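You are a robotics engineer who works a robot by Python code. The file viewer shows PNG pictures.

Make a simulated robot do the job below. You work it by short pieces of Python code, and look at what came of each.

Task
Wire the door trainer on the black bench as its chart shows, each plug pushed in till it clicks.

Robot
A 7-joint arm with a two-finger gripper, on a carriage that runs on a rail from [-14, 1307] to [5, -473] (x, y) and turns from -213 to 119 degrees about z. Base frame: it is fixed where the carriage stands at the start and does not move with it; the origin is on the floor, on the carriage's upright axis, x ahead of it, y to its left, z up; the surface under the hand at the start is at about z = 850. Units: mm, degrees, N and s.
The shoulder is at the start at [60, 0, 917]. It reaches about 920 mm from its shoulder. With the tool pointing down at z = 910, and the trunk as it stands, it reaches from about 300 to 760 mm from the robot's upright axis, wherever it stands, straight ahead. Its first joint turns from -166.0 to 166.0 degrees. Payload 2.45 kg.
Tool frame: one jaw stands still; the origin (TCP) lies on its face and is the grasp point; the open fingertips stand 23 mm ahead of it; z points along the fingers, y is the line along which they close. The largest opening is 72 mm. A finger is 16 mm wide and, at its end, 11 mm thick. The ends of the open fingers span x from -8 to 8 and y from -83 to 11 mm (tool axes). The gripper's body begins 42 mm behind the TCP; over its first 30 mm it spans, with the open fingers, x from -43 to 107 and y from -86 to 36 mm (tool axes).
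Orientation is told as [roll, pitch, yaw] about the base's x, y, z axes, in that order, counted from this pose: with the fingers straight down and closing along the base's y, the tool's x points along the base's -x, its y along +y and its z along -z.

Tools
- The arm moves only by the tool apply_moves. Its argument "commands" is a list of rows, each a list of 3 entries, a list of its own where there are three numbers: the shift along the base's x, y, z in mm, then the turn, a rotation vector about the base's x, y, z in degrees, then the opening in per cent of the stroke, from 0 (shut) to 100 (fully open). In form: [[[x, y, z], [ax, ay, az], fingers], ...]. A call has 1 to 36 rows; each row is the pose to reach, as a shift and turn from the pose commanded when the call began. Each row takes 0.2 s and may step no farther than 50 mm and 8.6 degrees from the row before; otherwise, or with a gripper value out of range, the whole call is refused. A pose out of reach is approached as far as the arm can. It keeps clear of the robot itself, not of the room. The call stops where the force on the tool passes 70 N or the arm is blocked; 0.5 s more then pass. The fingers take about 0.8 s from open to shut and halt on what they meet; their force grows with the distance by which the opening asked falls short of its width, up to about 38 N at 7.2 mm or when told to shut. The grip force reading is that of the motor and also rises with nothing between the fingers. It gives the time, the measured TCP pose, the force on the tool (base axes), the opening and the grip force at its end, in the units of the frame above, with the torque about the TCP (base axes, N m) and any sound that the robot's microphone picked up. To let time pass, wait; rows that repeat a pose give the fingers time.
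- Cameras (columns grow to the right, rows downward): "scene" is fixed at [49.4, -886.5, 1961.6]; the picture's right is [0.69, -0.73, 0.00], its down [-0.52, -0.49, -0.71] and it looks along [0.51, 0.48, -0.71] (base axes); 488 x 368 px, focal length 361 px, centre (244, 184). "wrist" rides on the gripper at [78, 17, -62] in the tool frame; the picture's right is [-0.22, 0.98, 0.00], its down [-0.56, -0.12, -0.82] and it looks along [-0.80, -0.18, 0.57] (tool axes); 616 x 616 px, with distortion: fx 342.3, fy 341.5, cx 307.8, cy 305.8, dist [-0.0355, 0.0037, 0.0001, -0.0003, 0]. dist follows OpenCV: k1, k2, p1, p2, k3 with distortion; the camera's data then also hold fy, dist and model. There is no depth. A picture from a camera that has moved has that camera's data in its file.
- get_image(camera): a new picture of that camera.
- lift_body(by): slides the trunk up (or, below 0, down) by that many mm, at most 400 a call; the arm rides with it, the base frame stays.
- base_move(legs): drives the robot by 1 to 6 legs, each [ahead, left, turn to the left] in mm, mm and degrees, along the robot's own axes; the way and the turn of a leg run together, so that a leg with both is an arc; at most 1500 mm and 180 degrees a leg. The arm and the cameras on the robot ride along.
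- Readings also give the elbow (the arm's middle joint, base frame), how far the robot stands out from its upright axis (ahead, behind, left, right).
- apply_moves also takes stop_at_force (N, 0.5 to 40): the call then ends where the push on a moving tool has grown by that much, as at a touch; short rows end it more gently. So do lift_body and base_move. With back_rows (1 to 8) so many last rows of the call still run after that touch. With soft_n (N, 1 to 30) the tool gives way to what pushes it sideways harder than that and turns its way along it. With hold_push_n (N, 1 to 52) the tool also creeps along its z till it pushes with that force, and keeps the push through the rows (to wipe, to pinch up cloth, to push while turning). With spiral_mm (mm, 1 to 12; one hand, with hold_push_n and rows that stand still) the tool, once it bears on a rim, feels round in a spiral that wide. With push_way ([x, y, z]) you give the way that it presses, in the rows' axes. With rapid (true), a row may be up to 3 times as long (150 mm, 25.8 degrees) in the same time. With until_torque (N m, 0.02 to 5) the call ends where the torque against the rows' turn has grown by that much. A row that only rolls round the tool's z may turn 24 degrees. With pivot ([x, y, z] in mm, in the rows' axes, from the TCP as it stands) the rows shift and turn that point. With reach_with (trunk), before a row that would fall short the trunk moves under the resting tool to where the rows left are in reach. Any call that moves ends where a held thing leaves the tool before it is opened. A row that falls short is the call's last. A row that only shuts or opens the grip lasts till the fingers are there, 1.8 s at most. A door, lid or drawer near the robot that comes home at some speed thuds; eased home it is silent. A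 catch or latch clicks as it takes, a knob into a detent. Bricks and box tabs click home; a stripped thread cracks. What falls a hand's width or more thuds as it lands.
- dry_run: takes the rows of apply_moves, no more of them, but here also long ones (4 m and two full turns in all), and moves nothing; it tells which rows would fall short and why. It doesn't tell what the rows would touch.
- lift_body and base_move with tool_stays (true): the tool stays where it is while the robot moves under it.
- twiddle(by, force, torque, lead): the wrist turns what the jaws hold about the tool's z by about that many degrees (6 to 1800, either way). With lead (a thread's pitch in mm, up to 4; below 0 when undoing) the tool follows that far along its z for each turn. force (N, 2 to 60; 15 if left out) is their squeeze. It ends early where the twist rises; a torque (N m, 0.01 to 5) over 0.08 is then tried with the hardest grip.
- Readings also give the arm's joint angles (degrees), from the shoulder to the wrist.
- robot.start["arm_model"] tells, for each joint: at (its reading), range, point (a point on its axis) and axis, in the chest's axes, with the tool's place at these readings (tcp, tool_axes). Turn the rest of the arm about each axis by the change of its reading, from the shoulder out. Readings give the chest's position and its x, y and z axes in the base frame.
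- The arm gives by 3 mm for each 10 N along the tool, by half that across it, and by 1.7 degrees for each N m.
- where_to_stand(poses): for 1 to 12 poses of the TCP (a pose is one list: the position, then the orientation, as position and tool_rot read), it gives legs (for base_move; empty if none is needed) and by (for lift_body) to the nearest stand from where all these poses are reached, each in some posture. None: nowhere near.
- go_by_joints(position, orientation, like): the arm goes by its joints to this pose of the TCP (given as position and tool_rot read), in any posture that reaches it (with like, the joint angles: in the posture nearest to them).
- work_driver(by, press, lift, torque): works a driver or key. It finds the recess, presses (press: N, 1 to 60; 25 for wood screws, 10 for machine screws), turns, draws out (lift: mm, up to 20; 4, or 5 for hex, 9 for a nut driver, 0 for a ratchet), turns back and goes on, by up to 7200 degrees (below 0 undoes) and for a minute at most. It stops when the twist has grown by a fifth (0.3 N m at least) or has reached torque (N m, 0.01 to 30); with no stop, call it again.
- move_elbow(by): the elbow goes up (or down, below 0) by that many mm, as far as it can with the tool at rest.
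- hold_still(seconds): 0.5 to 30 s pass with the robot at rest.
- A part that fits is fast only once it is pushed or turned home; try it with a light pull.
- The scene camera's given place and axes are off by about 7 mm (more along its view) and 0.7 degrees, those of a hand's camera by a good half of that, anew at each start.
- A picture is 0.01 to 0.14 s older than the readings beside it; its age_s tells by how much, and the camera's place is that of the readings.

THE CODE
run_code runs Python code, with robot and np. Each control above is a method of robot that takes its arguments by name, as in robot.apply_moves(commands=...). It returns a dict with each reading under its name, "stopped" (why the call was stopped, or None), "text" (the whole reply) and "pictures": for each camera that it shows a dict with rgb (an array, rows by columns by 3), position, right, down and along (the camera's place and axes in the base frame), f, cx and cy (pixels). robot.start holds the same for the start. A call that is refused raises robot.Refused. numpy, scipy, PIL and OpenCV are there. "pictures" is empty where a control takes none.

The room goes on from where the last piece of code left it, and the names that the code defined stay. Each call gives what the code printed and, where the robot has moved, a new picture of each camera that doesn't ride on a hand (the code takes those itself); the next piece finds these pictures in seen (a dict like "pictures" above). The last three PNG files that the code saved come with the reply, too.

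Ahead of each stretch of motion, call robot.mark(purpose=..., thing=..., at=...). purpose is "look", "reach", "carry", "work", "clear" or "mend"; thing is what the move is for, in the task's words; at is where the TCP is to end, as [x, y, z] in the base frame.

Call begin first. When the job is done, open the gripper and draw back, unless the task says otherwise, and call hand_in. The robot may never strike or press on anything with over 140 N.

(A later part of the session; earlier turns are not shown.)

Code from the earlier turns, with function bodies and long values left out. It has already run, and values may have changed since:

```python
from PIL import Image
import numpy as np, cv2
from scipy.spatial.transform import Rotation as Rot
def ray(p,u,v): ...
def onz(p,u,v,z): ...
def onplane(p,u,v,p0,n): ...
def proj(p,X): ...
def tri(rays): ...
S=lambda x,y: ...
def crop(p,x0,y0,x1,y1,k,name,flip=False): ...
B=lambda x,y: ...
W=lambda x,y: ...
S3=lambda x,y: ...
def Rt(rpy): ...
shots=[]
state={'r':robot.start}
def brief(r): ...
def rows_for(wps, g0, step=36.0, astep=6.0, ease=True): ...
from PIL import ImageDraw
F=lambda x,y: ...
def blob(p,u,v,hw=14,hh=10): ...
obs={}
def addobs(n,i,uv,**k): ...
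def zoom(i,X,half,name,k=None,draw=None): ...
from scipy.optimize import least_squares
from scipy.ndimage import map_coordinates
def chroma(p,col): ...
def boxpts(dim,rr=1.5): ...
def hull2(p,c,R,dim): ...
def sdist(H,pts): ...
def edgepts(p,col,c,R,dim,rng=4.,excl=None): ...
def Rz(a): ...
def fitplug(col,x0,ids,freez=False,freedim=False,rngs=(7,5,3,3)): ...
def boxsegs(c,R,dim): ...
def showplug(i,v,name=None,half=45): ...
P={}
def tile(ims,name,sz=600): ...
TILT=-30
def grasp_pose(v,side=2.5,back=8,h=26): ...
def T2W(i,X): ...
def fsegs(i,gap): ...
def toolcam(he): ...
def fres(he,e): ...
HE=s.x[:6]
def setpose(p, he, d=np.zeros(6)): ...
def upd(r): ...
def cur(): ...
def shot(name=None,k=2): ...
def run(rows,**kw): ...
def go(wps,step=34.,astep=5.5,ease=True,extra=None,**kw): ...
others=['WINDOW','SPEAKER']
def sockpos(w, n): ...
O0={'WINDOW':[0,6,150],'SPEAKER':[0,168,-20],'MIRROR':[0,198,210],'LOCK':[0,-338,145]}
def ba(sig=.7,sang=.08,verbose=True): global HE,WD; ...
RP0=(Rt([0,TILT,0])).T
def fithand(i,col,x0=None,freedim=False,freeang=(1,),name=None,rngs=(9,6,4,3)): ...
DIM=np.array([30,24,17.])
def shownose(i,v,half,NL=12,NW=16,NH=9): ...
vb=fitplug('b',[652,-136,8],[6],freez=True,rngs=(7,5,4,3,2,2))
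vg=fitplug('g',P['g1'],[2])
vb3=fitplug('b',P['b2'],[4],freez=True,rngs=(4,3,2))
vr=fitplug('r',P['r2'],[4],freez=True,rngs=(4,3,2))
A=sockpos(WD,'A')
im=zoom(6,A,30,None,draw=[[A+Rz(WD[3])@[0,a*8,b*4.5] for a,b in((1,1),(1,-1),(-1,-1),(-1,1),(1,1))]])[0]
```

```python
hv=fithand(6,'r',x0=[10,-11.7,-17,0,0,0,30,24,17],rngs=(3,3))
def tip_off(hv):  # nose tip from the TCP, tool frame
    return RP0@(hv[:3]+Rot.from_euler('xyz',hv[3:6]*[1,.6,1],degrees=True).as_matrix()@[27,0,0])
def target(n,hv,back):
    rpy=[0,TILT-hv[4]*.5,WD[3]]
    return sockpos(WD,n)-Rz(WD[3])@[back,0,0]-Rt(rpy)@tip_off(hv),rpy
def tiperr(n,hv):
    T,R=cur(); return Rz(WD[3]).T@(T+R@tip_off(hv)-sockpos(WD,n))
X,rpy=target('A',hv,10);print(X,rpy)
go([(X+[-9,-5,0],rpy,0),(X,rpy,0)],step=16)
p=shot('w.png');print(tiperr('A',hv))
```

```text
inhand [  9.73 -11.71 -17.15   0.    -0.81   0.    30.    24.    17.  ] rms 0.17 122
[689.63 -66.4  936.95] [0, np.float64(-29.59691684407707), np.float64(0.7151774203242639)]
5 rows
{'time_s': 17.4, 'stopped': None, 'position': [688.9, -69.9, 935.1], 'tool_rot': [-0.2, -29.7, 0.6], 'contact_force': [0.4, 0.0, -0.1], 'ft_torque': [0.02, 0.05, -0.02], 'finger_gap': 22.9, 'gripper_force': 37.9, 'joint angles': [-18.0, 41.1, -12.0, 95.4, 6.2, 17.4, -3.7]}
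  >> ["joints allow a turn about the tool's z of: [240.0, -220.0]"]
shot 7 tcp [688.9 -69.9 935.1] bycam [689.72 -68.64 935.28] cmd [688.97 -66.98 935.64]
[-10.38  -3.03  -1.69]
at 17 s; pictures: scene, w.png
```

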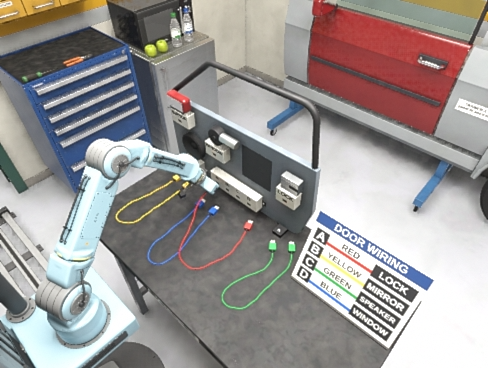

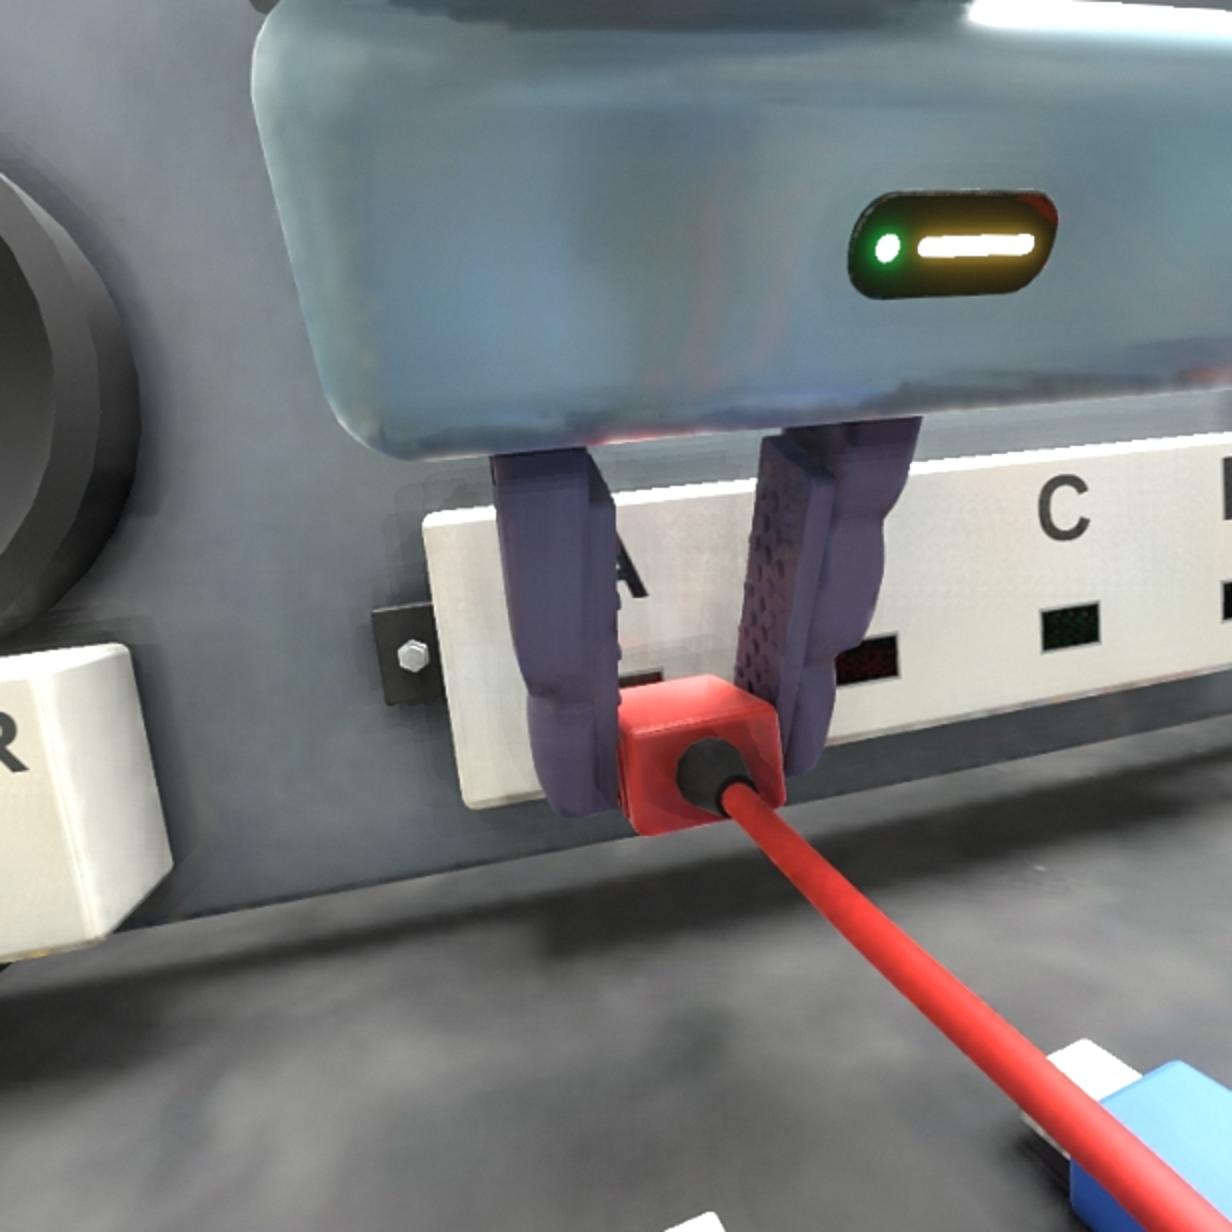

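```python
eobs={}  # (shot, socket) -> list of (side, u, v)
SW=np.array([17.6,10.6])
def corners(w,n,sw=None):
    sw=SW if sw is None else sw
    return np.array([sockpos(w,n)+Rz(w[3])@[0,a*sw[0]/2,b*sw[1]/2] for a,b in((1,1),(-1,1),(-1,-1),(1,-1))])
def sockedges(i,n,rng=4.,shift=(0,0)):
    p=shots[i];a=p['rgb'].astype(float);g=a.mean(2);Q=proj(p,corners(WD,n))+shift;c=Q.mean(0);out=[]
    if (sockpos(WD,n)-p['position'])@p['along']<50: return out
    for k in range(4):
        A_,B_=Q[k],Q[(k+1)%4];L=np.linalg.norm(B_-A_);t=(B_-A_)/L;nn=np.array([t[1],-t[0]])
        if nn@(A_-c)<0: nn=-nn
        for s_ in np.arange(2.5,L-2.4,1.):
            q=A_+t*s_
            if not(rng+1<q[0]<614-rng and rng+1<q[1]<614-rng): continue
            ss=np.arange(-rng,rng+.01,.25);xy=q+ss[:,None]*nn
            v=map_coordinates(g,[xy[:,1],xy[:,0]],order=1);o=a[int(round(xy[-1,1])),int(round(xy[-1,0]))]
            hi=v[-3:].mean();lo=v.min()
            if hi<150 or lo>100 or np.ptp(o)>45: continue
            th=lo+.45*(hi-lo);kk=np.nonzero(v<th)[0].max()
            if kk>=len(v)-4 or kk<3: continue
            ip=xy[max(kk-5,0)];ii=a[int(round(ip[1])),int(round(ip[0]))]
            if ii[2]-ii[1]>10 and ii[0]>ii[1]+3: continue
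            out.append([k,*(q+nn*(ss[kk]+.25*(th-v[kk])/(v[kk+1]-v[kk])))])
    return np.array(out).reshape(-1,3)
def eres(p,w,n,E,sw):
    Q=proj(p,corners(w,n,sw));k=E[:,0].astype(int);t=np.roll(Q,-1,0)-Q;t/=np.linalg.norm(t,axis=1)[:,None]
    d=E[:,1:]-Q[k];return d[:,0]*t[k,1]-d[:,1]*t[k,0]
def ba(sig=.9,sang=.1,verbose=True,last=3):
    global HE,WD,SW
    ids=sorted({i for n in obs for i in obs[n] if i>0}|{i for i,n in eobs})
    w0=np.r_[WD,np.concatenate([O0[n] for n in others])[len(WD)-5:]]; nw=len(w0)
    def res(x):
        w=x[:nw];he=x[nw:nw+6];e=x[nw+6:nw+9];sw=x[nw+9:nw+11];D=x[nw+11:].reshape(-1,6);out=[fres(he,e)*np.r_[np.full(12,.6),np.ones(9)]]
        for i,d in zip(ids,D):
            setpose(shots[i],he,d); out.append(d[:3]/sig);out.append(d[3:]/sang)
            for n in list('ABCD')+others:
                if (i,n) in eobs:
                    E=eobs[i,n];cnt=np.bincount(E[:,0].astype(int),minlength=4)[E[:,0].astype(int)]
                    out.append(eres(shots[i],w,n,E,sw)/.35/np.sqrt(np.maximum(cnt,6)))
                elif i in obs.get(n,{}): out.append((proj(shots[i],sockpos(w,n))[0]-obs[n][i])/.3)
        out.append(w[5::3]/1.5)
        return np.concatenate(out)
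    s=least_squares(res,np.r_[w0,HE,np.zeros(3),SW,np.concatenate([shots[i].get('d',np.zeros(6)) for i in ids])]); res(s.x)
    WD=s.x[:nw];HE=s.x[nw:nw+6];SW=s.x[nw+9:nw+11]; sd=np.sqrt(np.diag(np.linalg.inv(s.jac.T@s.jac)))
    for i,d in zip(ids,s.x[nw+11:].reshape(-1,6)): shots[i]['d']=d
    if verbose:
        print('door',WD,'\n sd',sd[:nw],'\nHE',HE,'SW',SW,'cost',s.cost.round(1))
        for i in ids[-last:]:
            p=shots[i];print(i,p['d'],'T',p['T'],'cmd',p.get('cmd'),{n:(len(E),np.sqrt(np.mean(eres(p,WD,n,E,SW)**2)).round(2).item()) for (j,n),E in eobs.items() if j==i})
    for i,p in enumerate(shots):
        if i not in ids: setpose(p,HE)
    state['T']=shots[-1]['T'];state['Rt']=shots[-1]['Rtool']
def addedges(i,names,rng=4.,shift=(0,0)):
    for n in names:
        E=sockedges(i,n,rng,shift)
        if len(E)>=4:
            r_=eres(shots[i],WD,n,E,SW);keep=np.zeros(len(E),bool)
            for k in range(4):
                m=E[:,0]==k
                if m.sum()>=3: keep|=m&(abs(r_-np.median(r_[m]))<.7)
            if keep.sum()>=4: eobs[i,n]=E[keep]
def showsocks(i,names,name):
    ims=[]
    for n in names:
        C=corners(WD,n);im,_=zoom(i,sockpos(WD,n),32,None,k=10,draw=[np.r_[C,C[:1]]])
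        u,v=proj(shots[i],sockpos(WD,n))[0];x0=int(np.clip(u-32,0,552));y0=int(np.clip(v-32,0,552));d=ImageDraw.Draw(im)
        for _,a,b in eobs.get((i,n),[]):
            x,y=640-(a-x0+.5)*10,640-(b-y0+.5)*10;d.ellipse([x-2,y-2,x+2,y+2],fill=(0,255,255))
        ims.append(im)
    tile(ims,name,sz=450)
for n in list(obs):
    for i in obs[n]:
        if i>0: addedges(i,[n],3)
addedges(6,'BC',3)
addobs('C',7,F(1070,626),hw=22,hh=16);ba(verbose=False)
addedges(7,'ABC');ba(last=6);print(tiperr('A',hv));showsocks(7,'ABC','a.png')
```

```text
C 7 [ 80.27 301.94] 570.9
door [735.85 -78.06 919.54   0.65  58.03  -0.33   3.37 150.29   0.03 163.04 -15.24] 
 sd [1.21 0.68 0.66 0.21 0.2  0.97 0.74 0.58 1.49 1.91 0.7 ] 
HE [-0.56 -1.02 -2.26 -0.65  0.17  0.19] SW [17.3  10.12] cost 20.5
1 [-0.38  0.51 -0.24  0.02  0.03  0.05] T [ 369.62 -406.35  999.26] cmd None {'D': (30, 0.14), 'C': (32, 0.1), 'B': (34, 0.13)}
2 [ 0.31 -0.5  -0.04  0.04  0.02 -0.05] T [ 479.91 -299.26  986.95] cmd None {'C': (32, 0.11), 'B': (32, 0.17), 'A': (30, 0.15), 'WINDOW': (34, 0.09), 'SPEAKER': (24, 0.05)}
3 [-0.22 -0.54 -0.23 -0.02 -0.01  0.  ] T [ 617.01 -227.98  917.29] cmd None {'D': (73, 0.08), 'B': (60, 0.13), 'A': (53, 0.11), 'WINDOW': (57, 0.22)}
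4 [-0.04  0.37  0.73  0.02 -0.01  0.01] T [ 652.97 -216.17  874.95] cmd [ 653.63 -214.95  875.5 ] {'B': (75, 0.18), 'A': (69, 0.14)}
6 [ 0.27 -0.43 -0.73  0.06  0.01  0.01] T [ 666.1  -106.34  934.32] cmd [ 665.62 -106.46  933.28] {'D': (69, 0.15), 'A': (99, 0.17), 'B': (58, 0.16), 'C': (52, 0.11)}
7 [ 0.05  0.58  0.51  0.03 -0.    0.  ] T [689.36 -68.69 935.7 ] cmd [688.97 -66.98 935.64] {'A': (21, 0.16), 'B': (57, 0.14), 'C': (80, 0.11)}
[-9.78 -1.93 -0.95]
at 17 s; pictures: a.png
```

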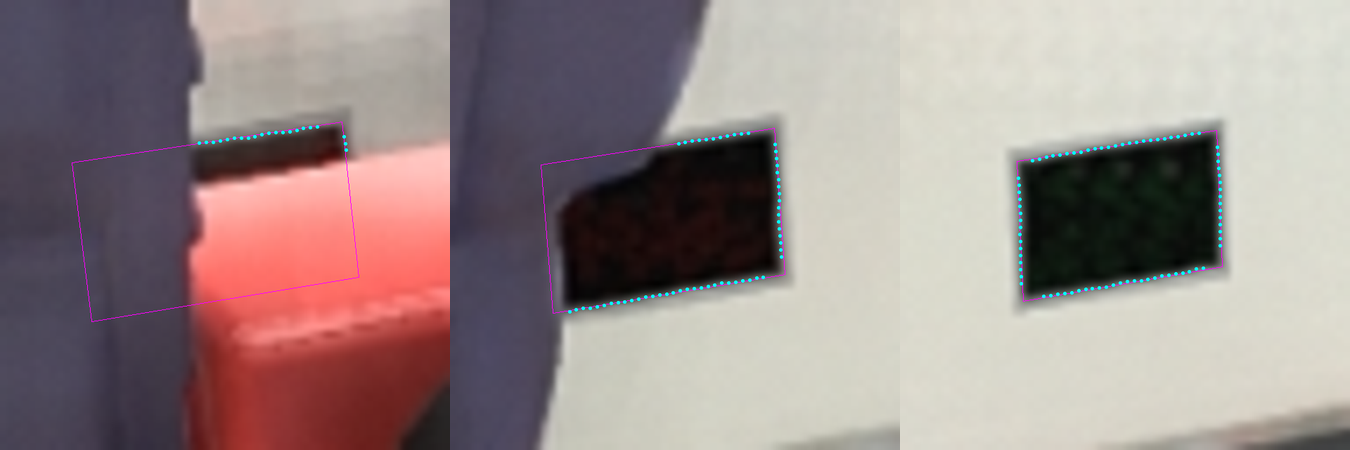

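```python
p=shot();i=len(shots)-1
shots[i]['d']=shots[7]['d'];setpose(p,HE,p['d']);addedges(i,'ABC');print(p['pos0'],shots[7]['pos0'],p['age_s'],shots[7]['age_s'])
for n in 'ABC':
    E=eobs[i,n];r_=eres(p,WD,n,E,SW);print(n,[r_[E[:,0]==k].mean().round(2) for k in range(4) if (E[:,0]==k).any()])
```

```text
shot 8 tcp [688.9 -69.9 935.1] bycam [689.72 -68.64 935.28] cmd [688.97 -66.98 935.64]
[591.1 -52.2 950.5] [591.1 -52.2 950.5] 0.019 0.019
A [np.float64(-0.14), np.float64(0.16)]
B [np.float64(-0.07), np.float64(-0.12), np.float64(-0.06)]
C [np.float64(0.01), np.float64(0.03), np.float64(-0.12), np.float64(-0.02)]
at 17 s; pictures: none, as the robot has not moved
```

```python
for n in 'ABC': eobs.pop((8,n))
state['T']=shots[7]['T'];state['Rt']=shots[7]['Rtool']
def loc(names,name='a.png',rng=5,last=1):
    i=len(shots)-1
    addedges(i,names,rng);ba(verbose=False)
    for n in names: eobs.pop((i,n),None)
    addedges(i,names,3);ba(last=last);showsocks(i,names,name)
e=tiperr('A',hv);d=Rz(WD[3])@(np.array([-3,0,0])-e)
run([[(d*[.5,.8,.8]).tolist(),[0,0,0],0],[d.tolist(),[0,0,0],0]])
p=shot();loc('ABC');print(tiperr('A',hv))
```

```text
2 rows
{'time_s': 18.2, 'stopped': None, 'position': [695.9, -67.6, 936.4], 'tool_rot': [-0.1, -29.7, 0.7], 'contact_force': [0.0, -0.1, -0.8], 'ft_torque': [-0.02, -0.01, -0.03], 'finger_gap': 22.9, 'gripper_force': 37.5, 'joint angles': [-18.1, 41.8, -12.2, 93.6, 5.9, 18.6, -3.8]}
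  >> ["joints allow a turn about the tool's z of: [240.0, -220.0]"]
shot 9 tcp [695.9 -67.6 936.4] bycam [696.22 -65.04 938.71] cmd [695.72 -64.97 936.58]
door [735.7  -78.14 919.73   0.63  58.02  -0.38   3.32 150.23   0.02 163.04 -15.21] 
 sd [1.13 0.61 0.62 0.21 0.18 0.97 0.74 0.56 1.49 1.89 0.69] 
HE [-0.53 -1.03 -2.28 -0.66  0.16  0.19] SW [17.29 10.1 ] cost 21.8
9 [ 0.27  0.2  -0.66  0.03  0.01  0.02] T [696.33 -66.12 936.9 ] cmd [695.72 -64.97 936.58] {'B': (95, 0.16), 'C': (82, 0.13)}
[-2.62  0.7   0.02]
at 18 s; pictures: scene, a.png
```

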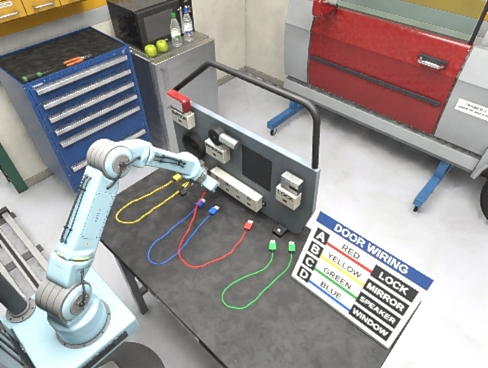

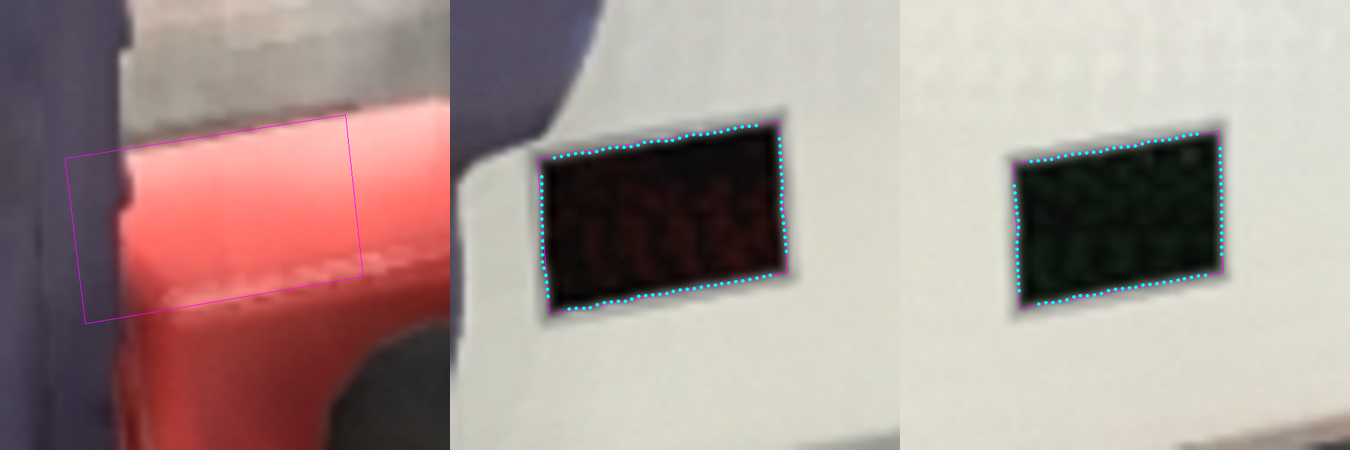

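```python
def push(n,hv,over=4.,lim=26,gain=.7,step=2.5):
    e=tiperr(n,hv);L=-e[0]+12+over;k=int(np.ceil(L/step));rows=[]
    for j in range(1,k+1):
        x=L*j/k;f=min(1,x/max(-e[0]-1,1e-3))*gain
        rows.append([(Rz(WD[3])@[x,-e[1]*f,-e[2]*f]).round(2).tolist(),[0,0,0],0])
    r=run(rows,stop_at_force=lim);return r
robot.mark(purpose='work',thing='red plug into socket A',at=[711,-67,937])
r=push('A',hv)
p=shot('w.png');print(tiperr('A',hv))
```

```text
8 rows
{'time_s': 20.2, 'stopped': None, 'position': [712.0, -66.3, 936.1], 'tool_rot': [-0.2, -29.2, 0.2], 'contact_force': [-10.9, -0.6, 1.6], 'ft_torque': [-0.03, 0.09, -0.17], 'finger_gap': 22.9, 'gripper_force': 38.3, 'joint angles': [-17.7, 43.8, -12.5, 89.4, 5.1, 21.7, -4.3]}
  >> ["joints allow a turn about the tool's z of: [230.0, -220.0]", 'heard: snap']
shot 10 tcp [712.  -66.3 936.1] bycam [712.38 -66.53 936.54] cmd [714.34 -65.25 936.56]
[13.02 -0.09 -0.79]
at 20 s; pictures: scene, w.png
```

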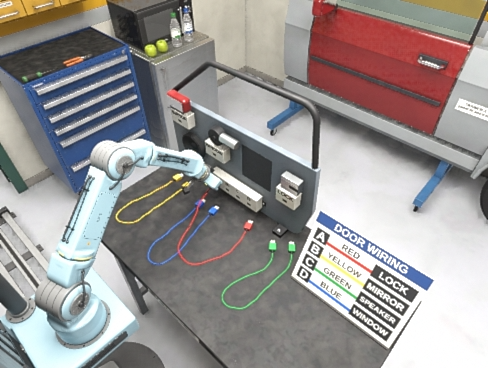

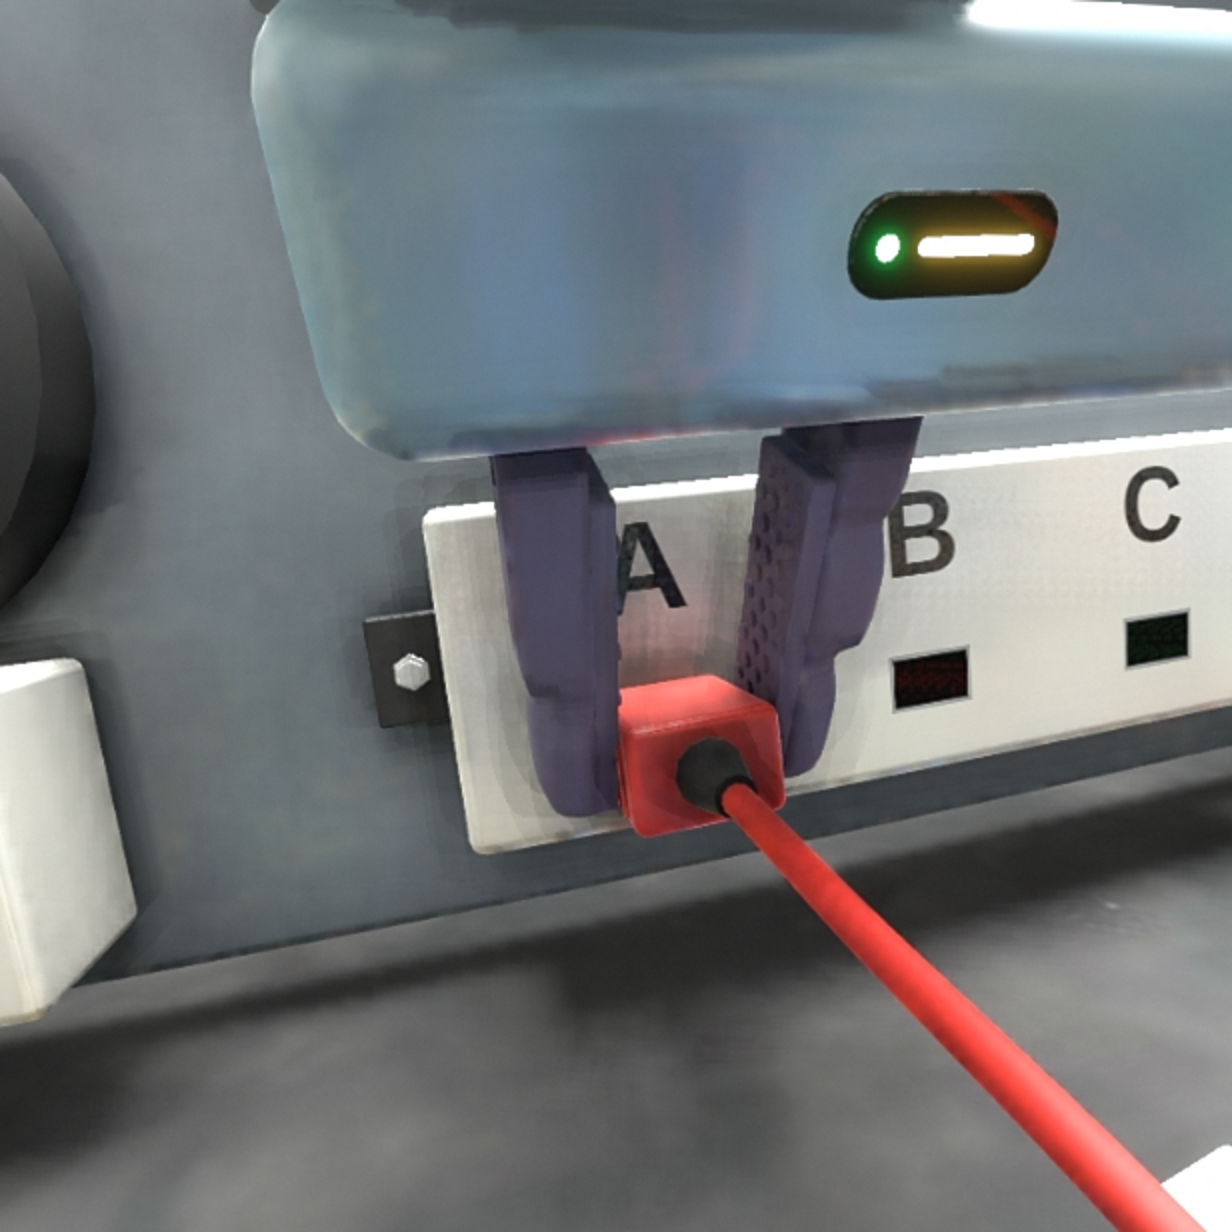

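```python
loc('BC');print(tiperr('A',hv))
def release():
    robot_rows=[[[-1.5,0,0],[0,0,0],47],[[-2,1.5,0],[0,0,0],47]]
    return run(robot_rows)
robot.mark(purpose='clear',thing='red plug in socket A',at=[680,-64,968])
release()
v=np.array([652,-136.5,9.]);G=grasp_pose(v,side=3,back=9,h=25.8);pre=G+Rz(v[2])@[-30,-2,52]
robot.mark(purpose='reach',thing='blue plug',at=G.round(0).tolist())
T,_=cur();T=T+[-2,1.5,0]*np.array([0,0,0])
go([(T+[-16,1,20],[0,TILT,.5],47),(T+[-45,-12,34],[0,TILT,2],49),([630,-120,960],[0,TILT,6],52),(pre,[0,TILT,v[2]],52)],step=24)
p=shot('w.png')
Image.fromarray(robot.get_image(camera='scene')['pictures']['scene']['rgb'][160:320,100:320]).resize((1320,960),Image.BICUBIC).save('c.png')
```

```text
door [735.77 -78.1  919.6    0.63  58.03  -0.34   3.29 150.25   0.02 163.09 -15.22] 
 sd [1.09 0.58 0.59 0.21 0.17 0.96 0.73 0.54 1.49 1.88 0.69] 
HE [-0.57 -1.03 -2.34 -0.67  0.19  0.19] SW [17.28 10.09] cost 23.0
10 [-0.12 -0.14  0.44  0.01  0.   -0.  ] T [712.07 -66.56 936.76] cmd [714.34 -65.25 936.56] {'B': (105, 0.21), 'C': (89, 0.11)}
[12.83 -0.28 -0.22]
2 rows
{'time_s': 21.1, 'stopped': None, 'position': [713.5, -66.4, 934.9], 'tool_rot': [-0.1, -29.3, 0.8], 'contact_force': [-0.7, 1.0, -0.9], 'ft_torque': [0.02, 0.0, 0.03], 'finger_gap': 33.5, 'gripper_force': 0.1, 'joint angles': [-17.5, 43.9, -12.1, 89.3, 5.0, 21.6, -4.6]}
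  >> ["joints allow a turn about the tool's z of: [230.0, -220.0]"]
9 rows
{'time_s': 23.4, 'stopped': None, 'position': [611.2, -129.2, 927.4], 'tool_rot': [-0.1, -30.3, 9.0], 'contact_force': [-0.3, 0.1, 0.5], 'ft_torque': [0.01, 0.01, 0.04], 'finger_gap': 37.8, 'gripper_force': 0.0, 'joint angles': [1.8, 32.9, 5.7, 114.6, 6.8, 3.0, -15.2]}
  >> ["joints allow a turn about the tool's z of: [260.0, -230.0]"]
shot 11 tcp [ 611.2 -129.2  927.4] bycam [ 612.32 -128.94  928.62] cmd [ 610.29 -127.11  929.06]
at 23 s; pictures: scene, a.png, w.png, c.png
```

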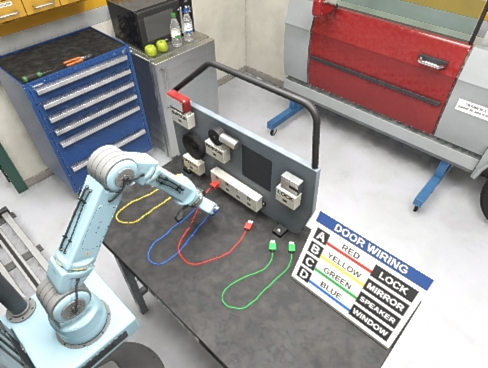

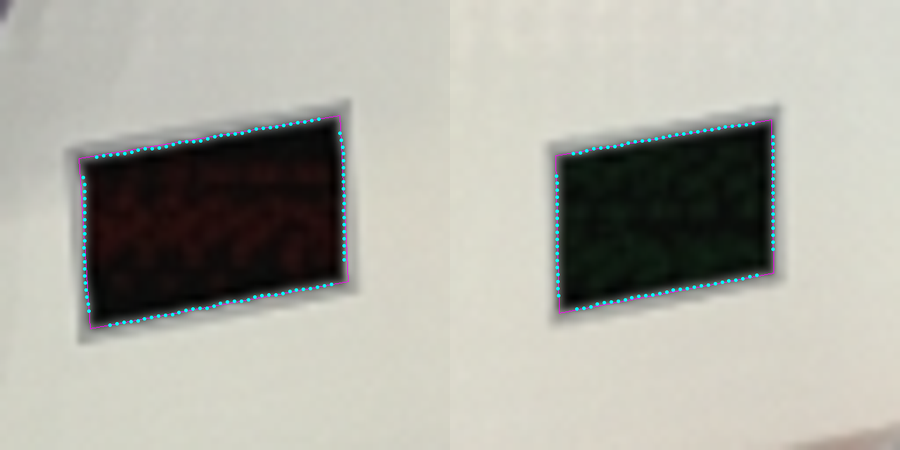

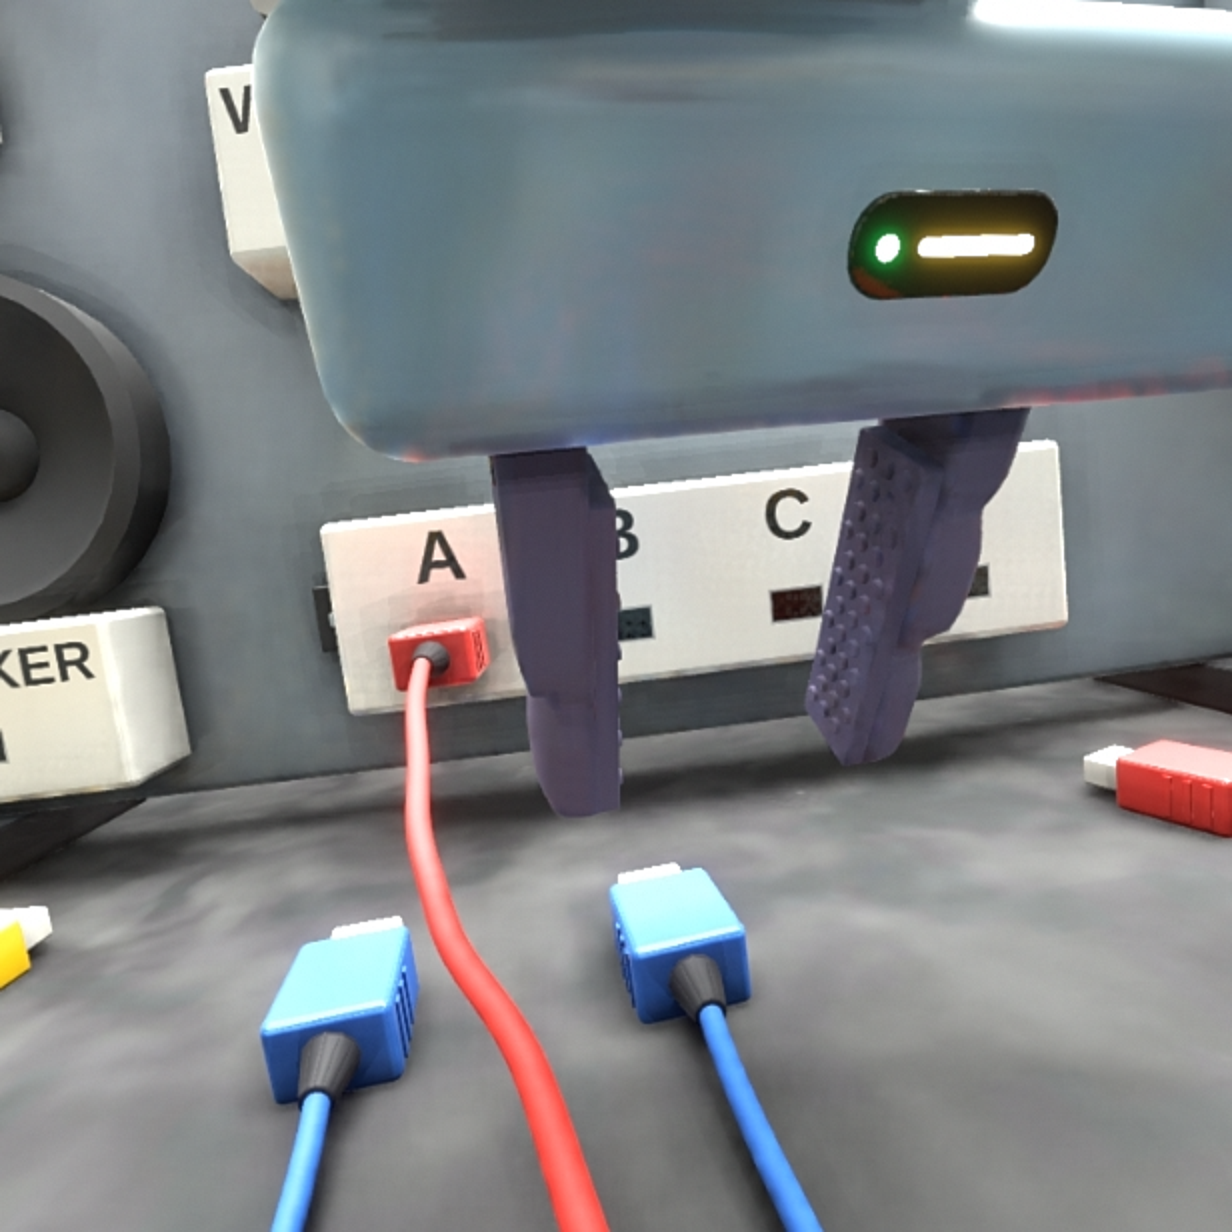

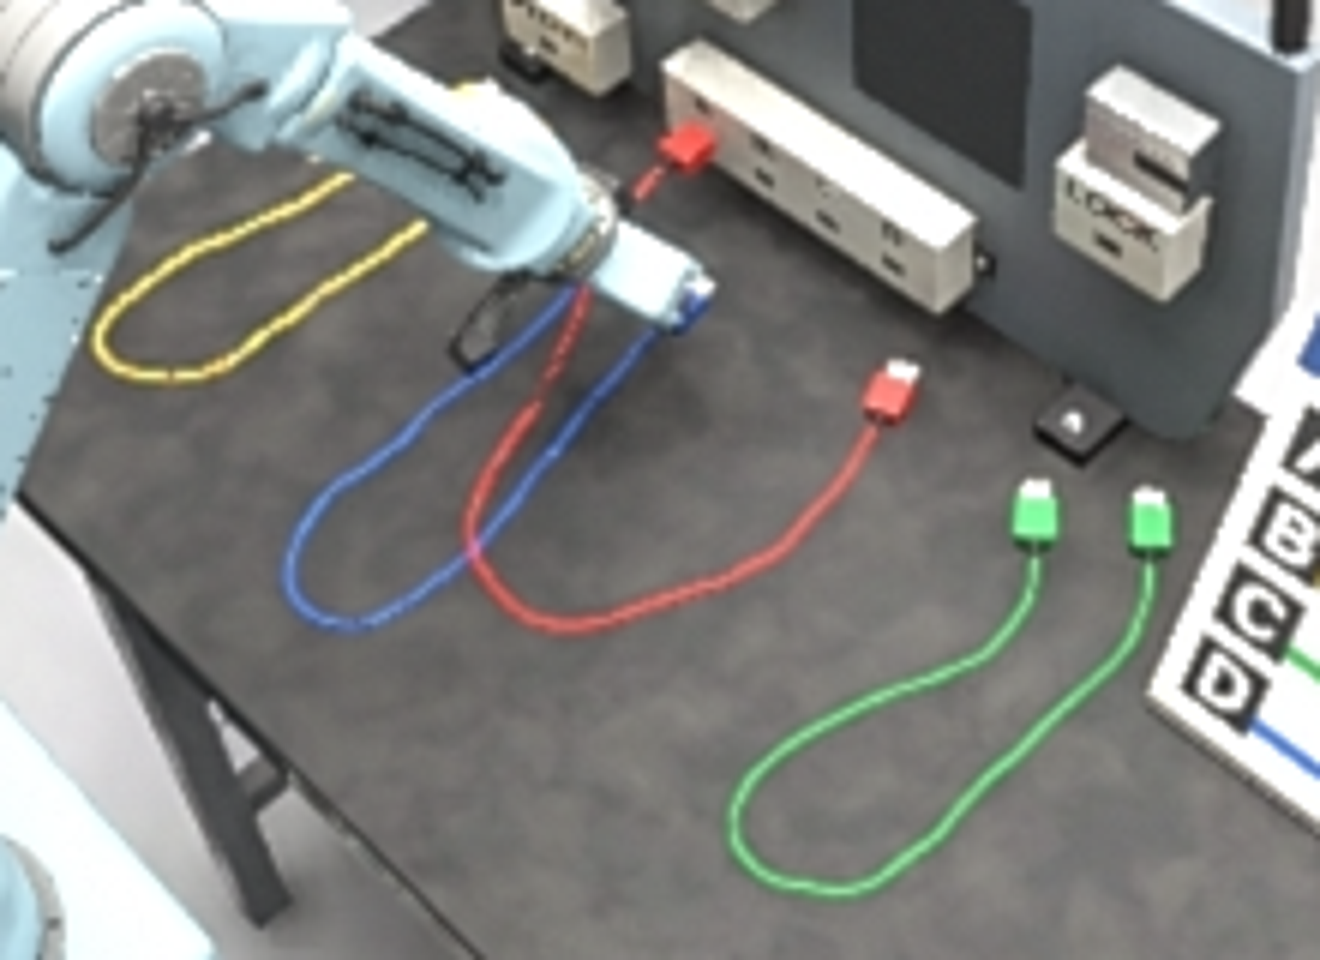

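```python
loc('BCD')
i=len(shots)-1
fitplug('b',[652,-136.5,9],[i],freez=True);P['b2']=fitplug('b',[652,-136.5,9],[i]);P['b1']=fitplug('b',[640,-70,8],[i])
tile([showplug(i,P['b2'],half=60),showplug(i,P['b1'],half=60)],'a.png')
```

```text
door [735.73 -78.06 919.71   0.65  58.02  -0.3    3.34 150.25   0.02 163.03 -15.2 ] 
 sd [1.08 0.56 0.57 0.2  0.17 0.96 0.73 0.54 1.49 1.87 0.69] 
HE [-0.54 -1.02 -2.38 -0.67  0.18  0.19] SW [17.28 10.09] cost 24.0
11 [-0.44 -0.19 -0.58  0.01  0.02 -0.02] T [ 611.32 -129.25  927.43] cmd [ 610.29 -127.11  929.06] {'B': (38, 0.12), 'C': (56, 0.1), 'D': (20, 0.17)}
b [ 652.12 -136.07    7.97  850.02   30.     24.     17.  ] rms 0.75 [195]
b [ 652.69 -136.11    8.21  849.6    30.     24.     17.  ] rms 0.71 [194]
b [642.75 -66.96   8.03 849.6   30.    24.    17.  ] rms 0.6 [221]
at 23 s; pictures: a.png
```

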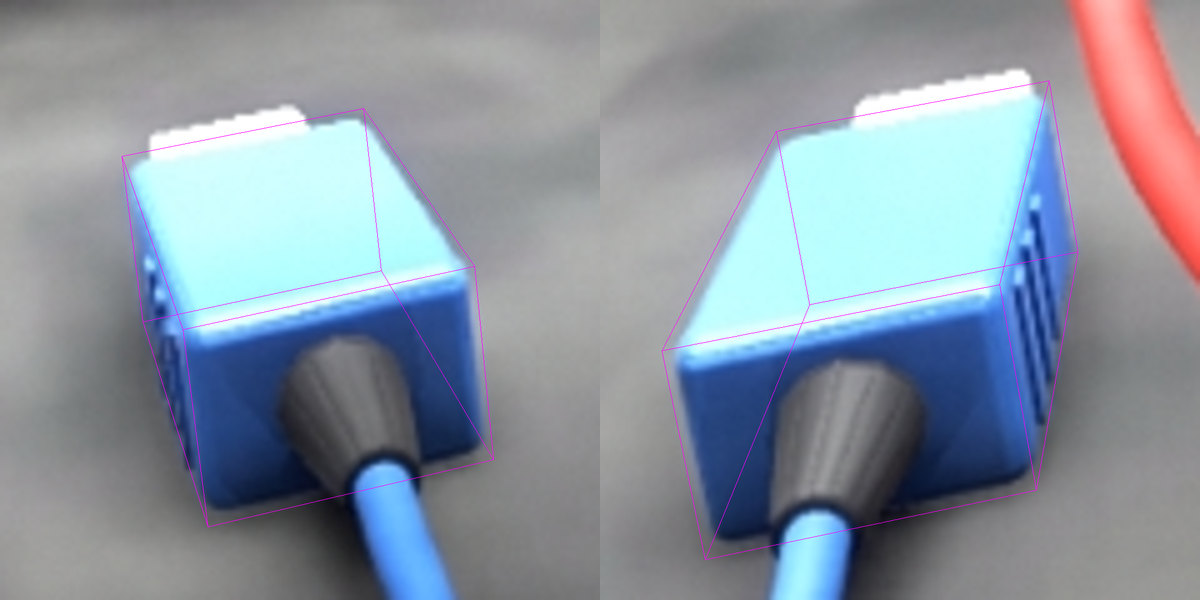

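```python
def grasp(v,side=3,back=9.5,h=26,g=49,via=(-9,0.5,18)):
    G=grasp_pose(v,side=side,back=back,h=h)
    r=go([(G+Rz(v[2])@via,[0,TILT,v[2]],g+1),(G,[0,TILT,v[2]],g)],step=15)
    shot()
    if np.linalg.norm(r['contact_force'])>5 or r['stopped']: print('CONTACT - not closing'); return r
    return run([[[0,0,0],[0,0,0],0]])
grasp(P['b2'])
p=shot('w.png')
hv=fithand(len(shots)-1,'b',x0=[10,-11.7,-17,0,0,0,30,24,17],name='a.png')
```

```text
6 rows
{'time_s': 25.1, 'stopped': None, 'position': [640.2, -123.3, 876.3], 'tool_rot': [-0.1, -30.3, 8.6], 'contact_force': [-0.7, 0.1, 0.5], 'ft_torque': [0.04, 0.04, -0.04], 'finger_gap': 35.9, 'gripper_force': 0.0, 'joint angles': [0.2, 41.2, 4.8, 109.5, 7.9, -0.9, -13.6]}
  >> ["joints allow a turn about the tool's z of: [340.0, -360.0]"]
shot 12 tcp [ 640.2 -123.3  876.3] bycam [ 638.38 -121.38  875.99] cmd [ 640.12 -120.47  877.23]
1 rows
{'time_s': 25.8, 'stopped': None, 'position': [640.1, -123.3, 876.1], 'tool_rot': [-0.1, -30.3, 8.6], 'contact_force': [-0.4, 0.4, -0.4], 'ft_torque': [-0.03, 0.01, -0.02], 'finger_gap': 22.7, 'gripper_force': 37.9, 'joint angles': [0.2, 41.2, 4.7, 109.5, 7.9, -0.9, -13.6]}
  >> ['mean force: [0.23, -0.19, -0.14]', "joints allow a turn about the tool's z of: [340.0, -360.0]"]
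shot 13 tcp [ 640.1 -123.3  876.1] bycam [ 638.38 -121.38  875.79] cmd [ 640.12 -120.47  877.23]
inhand [ 10.21 -11.49 -18.09   0.    -1.13   0.    30.    24.    17.  ] rms 0.24 132
at 26 s; pictures: scene, w.png, a.png
```

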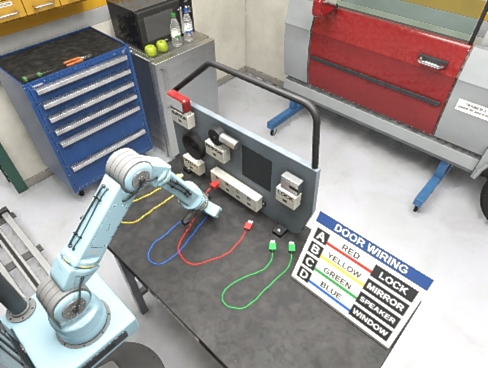

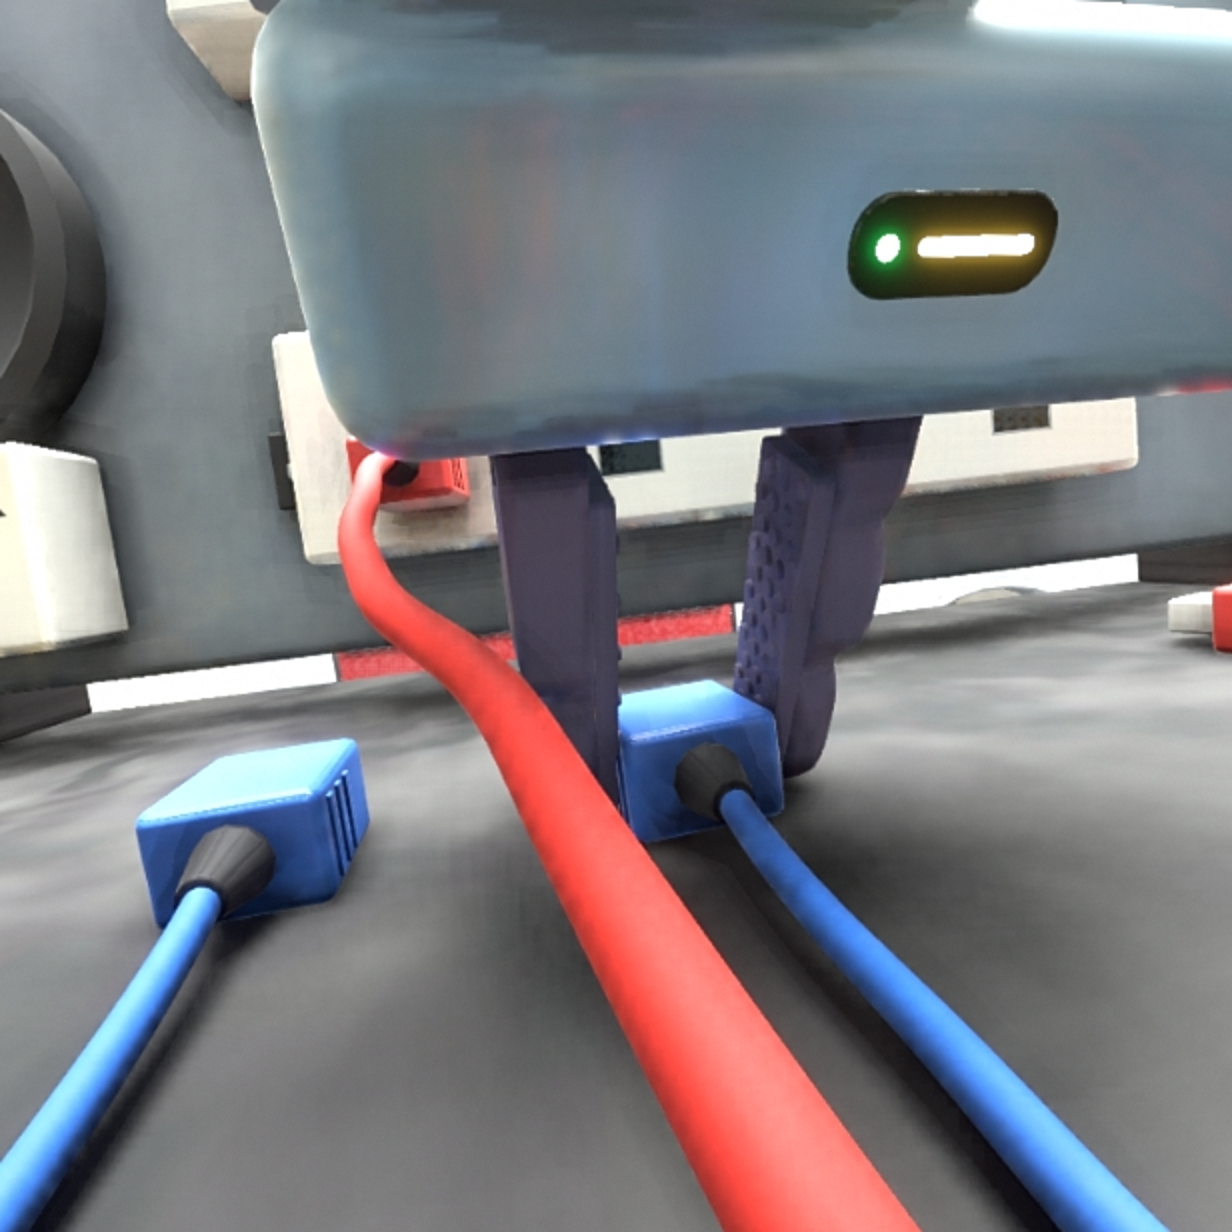

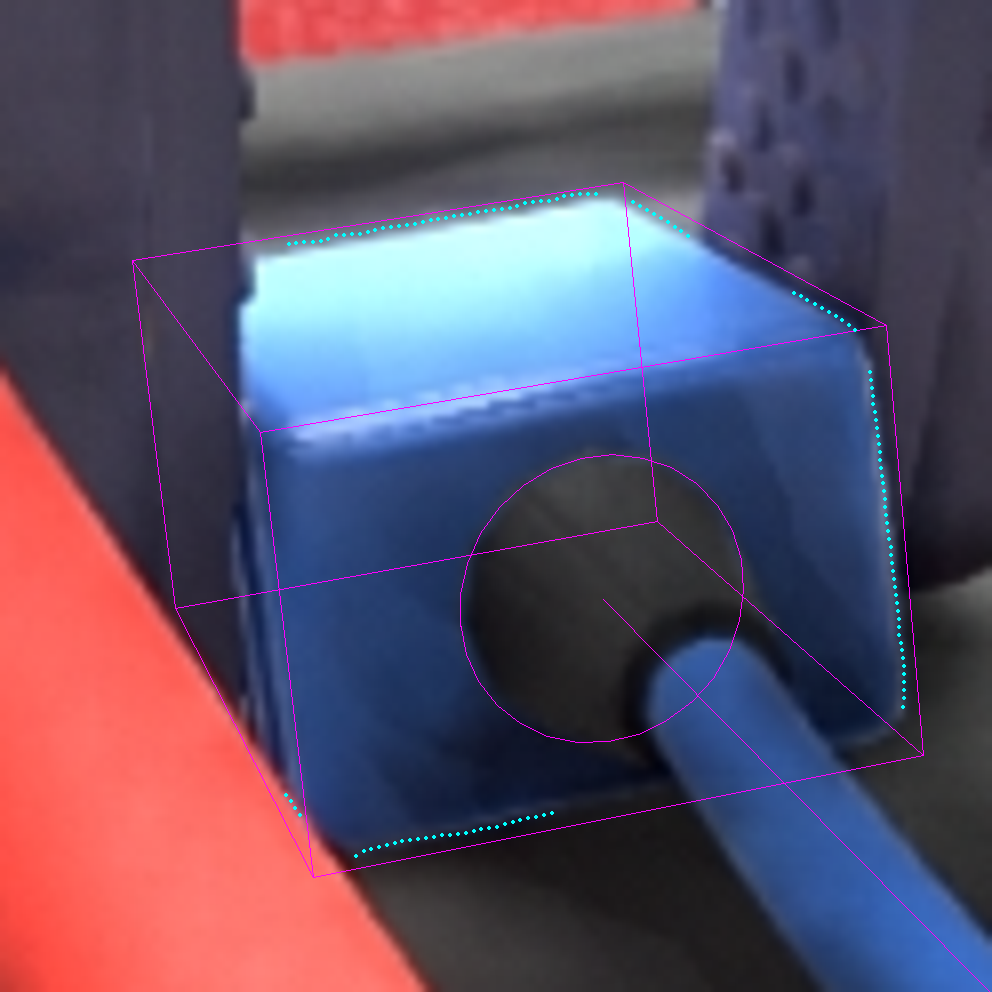

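```python
X,rpy=target('D',hv,14);print(X)
robot.mark(purpose='carry',thing='blue plug to socket D',at=(X+[14,0,0]).round(0).tolist())
T,_=cur()
go([(T+[1,-9,16],[0,TILT,8],0),([652,-185,918],[0,TILT,4],0),(X+[-13,4,-1],rpy,0),(X,rpy,0)],step=24)
p=shot('w.png');hv=fithand(len(shots)-1,'b',x0=hv,name='b.png',rngs=(4,3));loc('BCD');print(tiperr('D',hv))
```

```text
[ 686.54 -241.19  937.85]
9 rows
{'time_s': 28.0, 'stopped': None, 'position': [687.6, -240.6, 938.9], 'tool_rot': [-0.1, -29.4, 0.3], 'contact_force': [-0.3, 0.4, -0.3], 'ft_torque': [0.0, -0.03, 0.0], 'finger_gap': 22.7, 'gripper_force': 38.5, 'joint angles': [10.8, 39.9, 3.8, 95.8, 2.4, 17.9, -19.6]}
  >> ["joints allow a turn about the tool's z of: [260.0, -200.0]"]
shot 14 tcp [ 687.6 -240.6  938.9] bycam [ 687.85 -240.67  939.78] cmd [ 687.42 -239.32  939.13]
inhand [ 10.77 -11.7  -18.25   0.    -0.72   0.    30.    24.    17.  ] rms 0.18 146
door [735.67 -78.06 919.57   0.66  58.    -0.17   3.32 150.21   0.02 162.98 -15.13] 
 sd [1.07 0.55 0.55 0.2  0.16 0.95 0.72 0.53 1.49 1.86 0.69] 
HE [-0.65 -1.07 -2.4  -0.7   0.22  0.21] SW [17.26 10.09] cost 27.8
14 [ 0.27 -0.35  0.62  0.1  -0.01 -0.03] T [ 687.99 -240.98  939.96] cmd [ 687.42 -239.32  939.13] {'B': (125, 0.16), 'C': (114, 0.25), 'D': (21, 0.52)}
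[-12.07  -0.34   1.9 ]
at 28 s; pictures: scene, w.png, b.png, a.png
```

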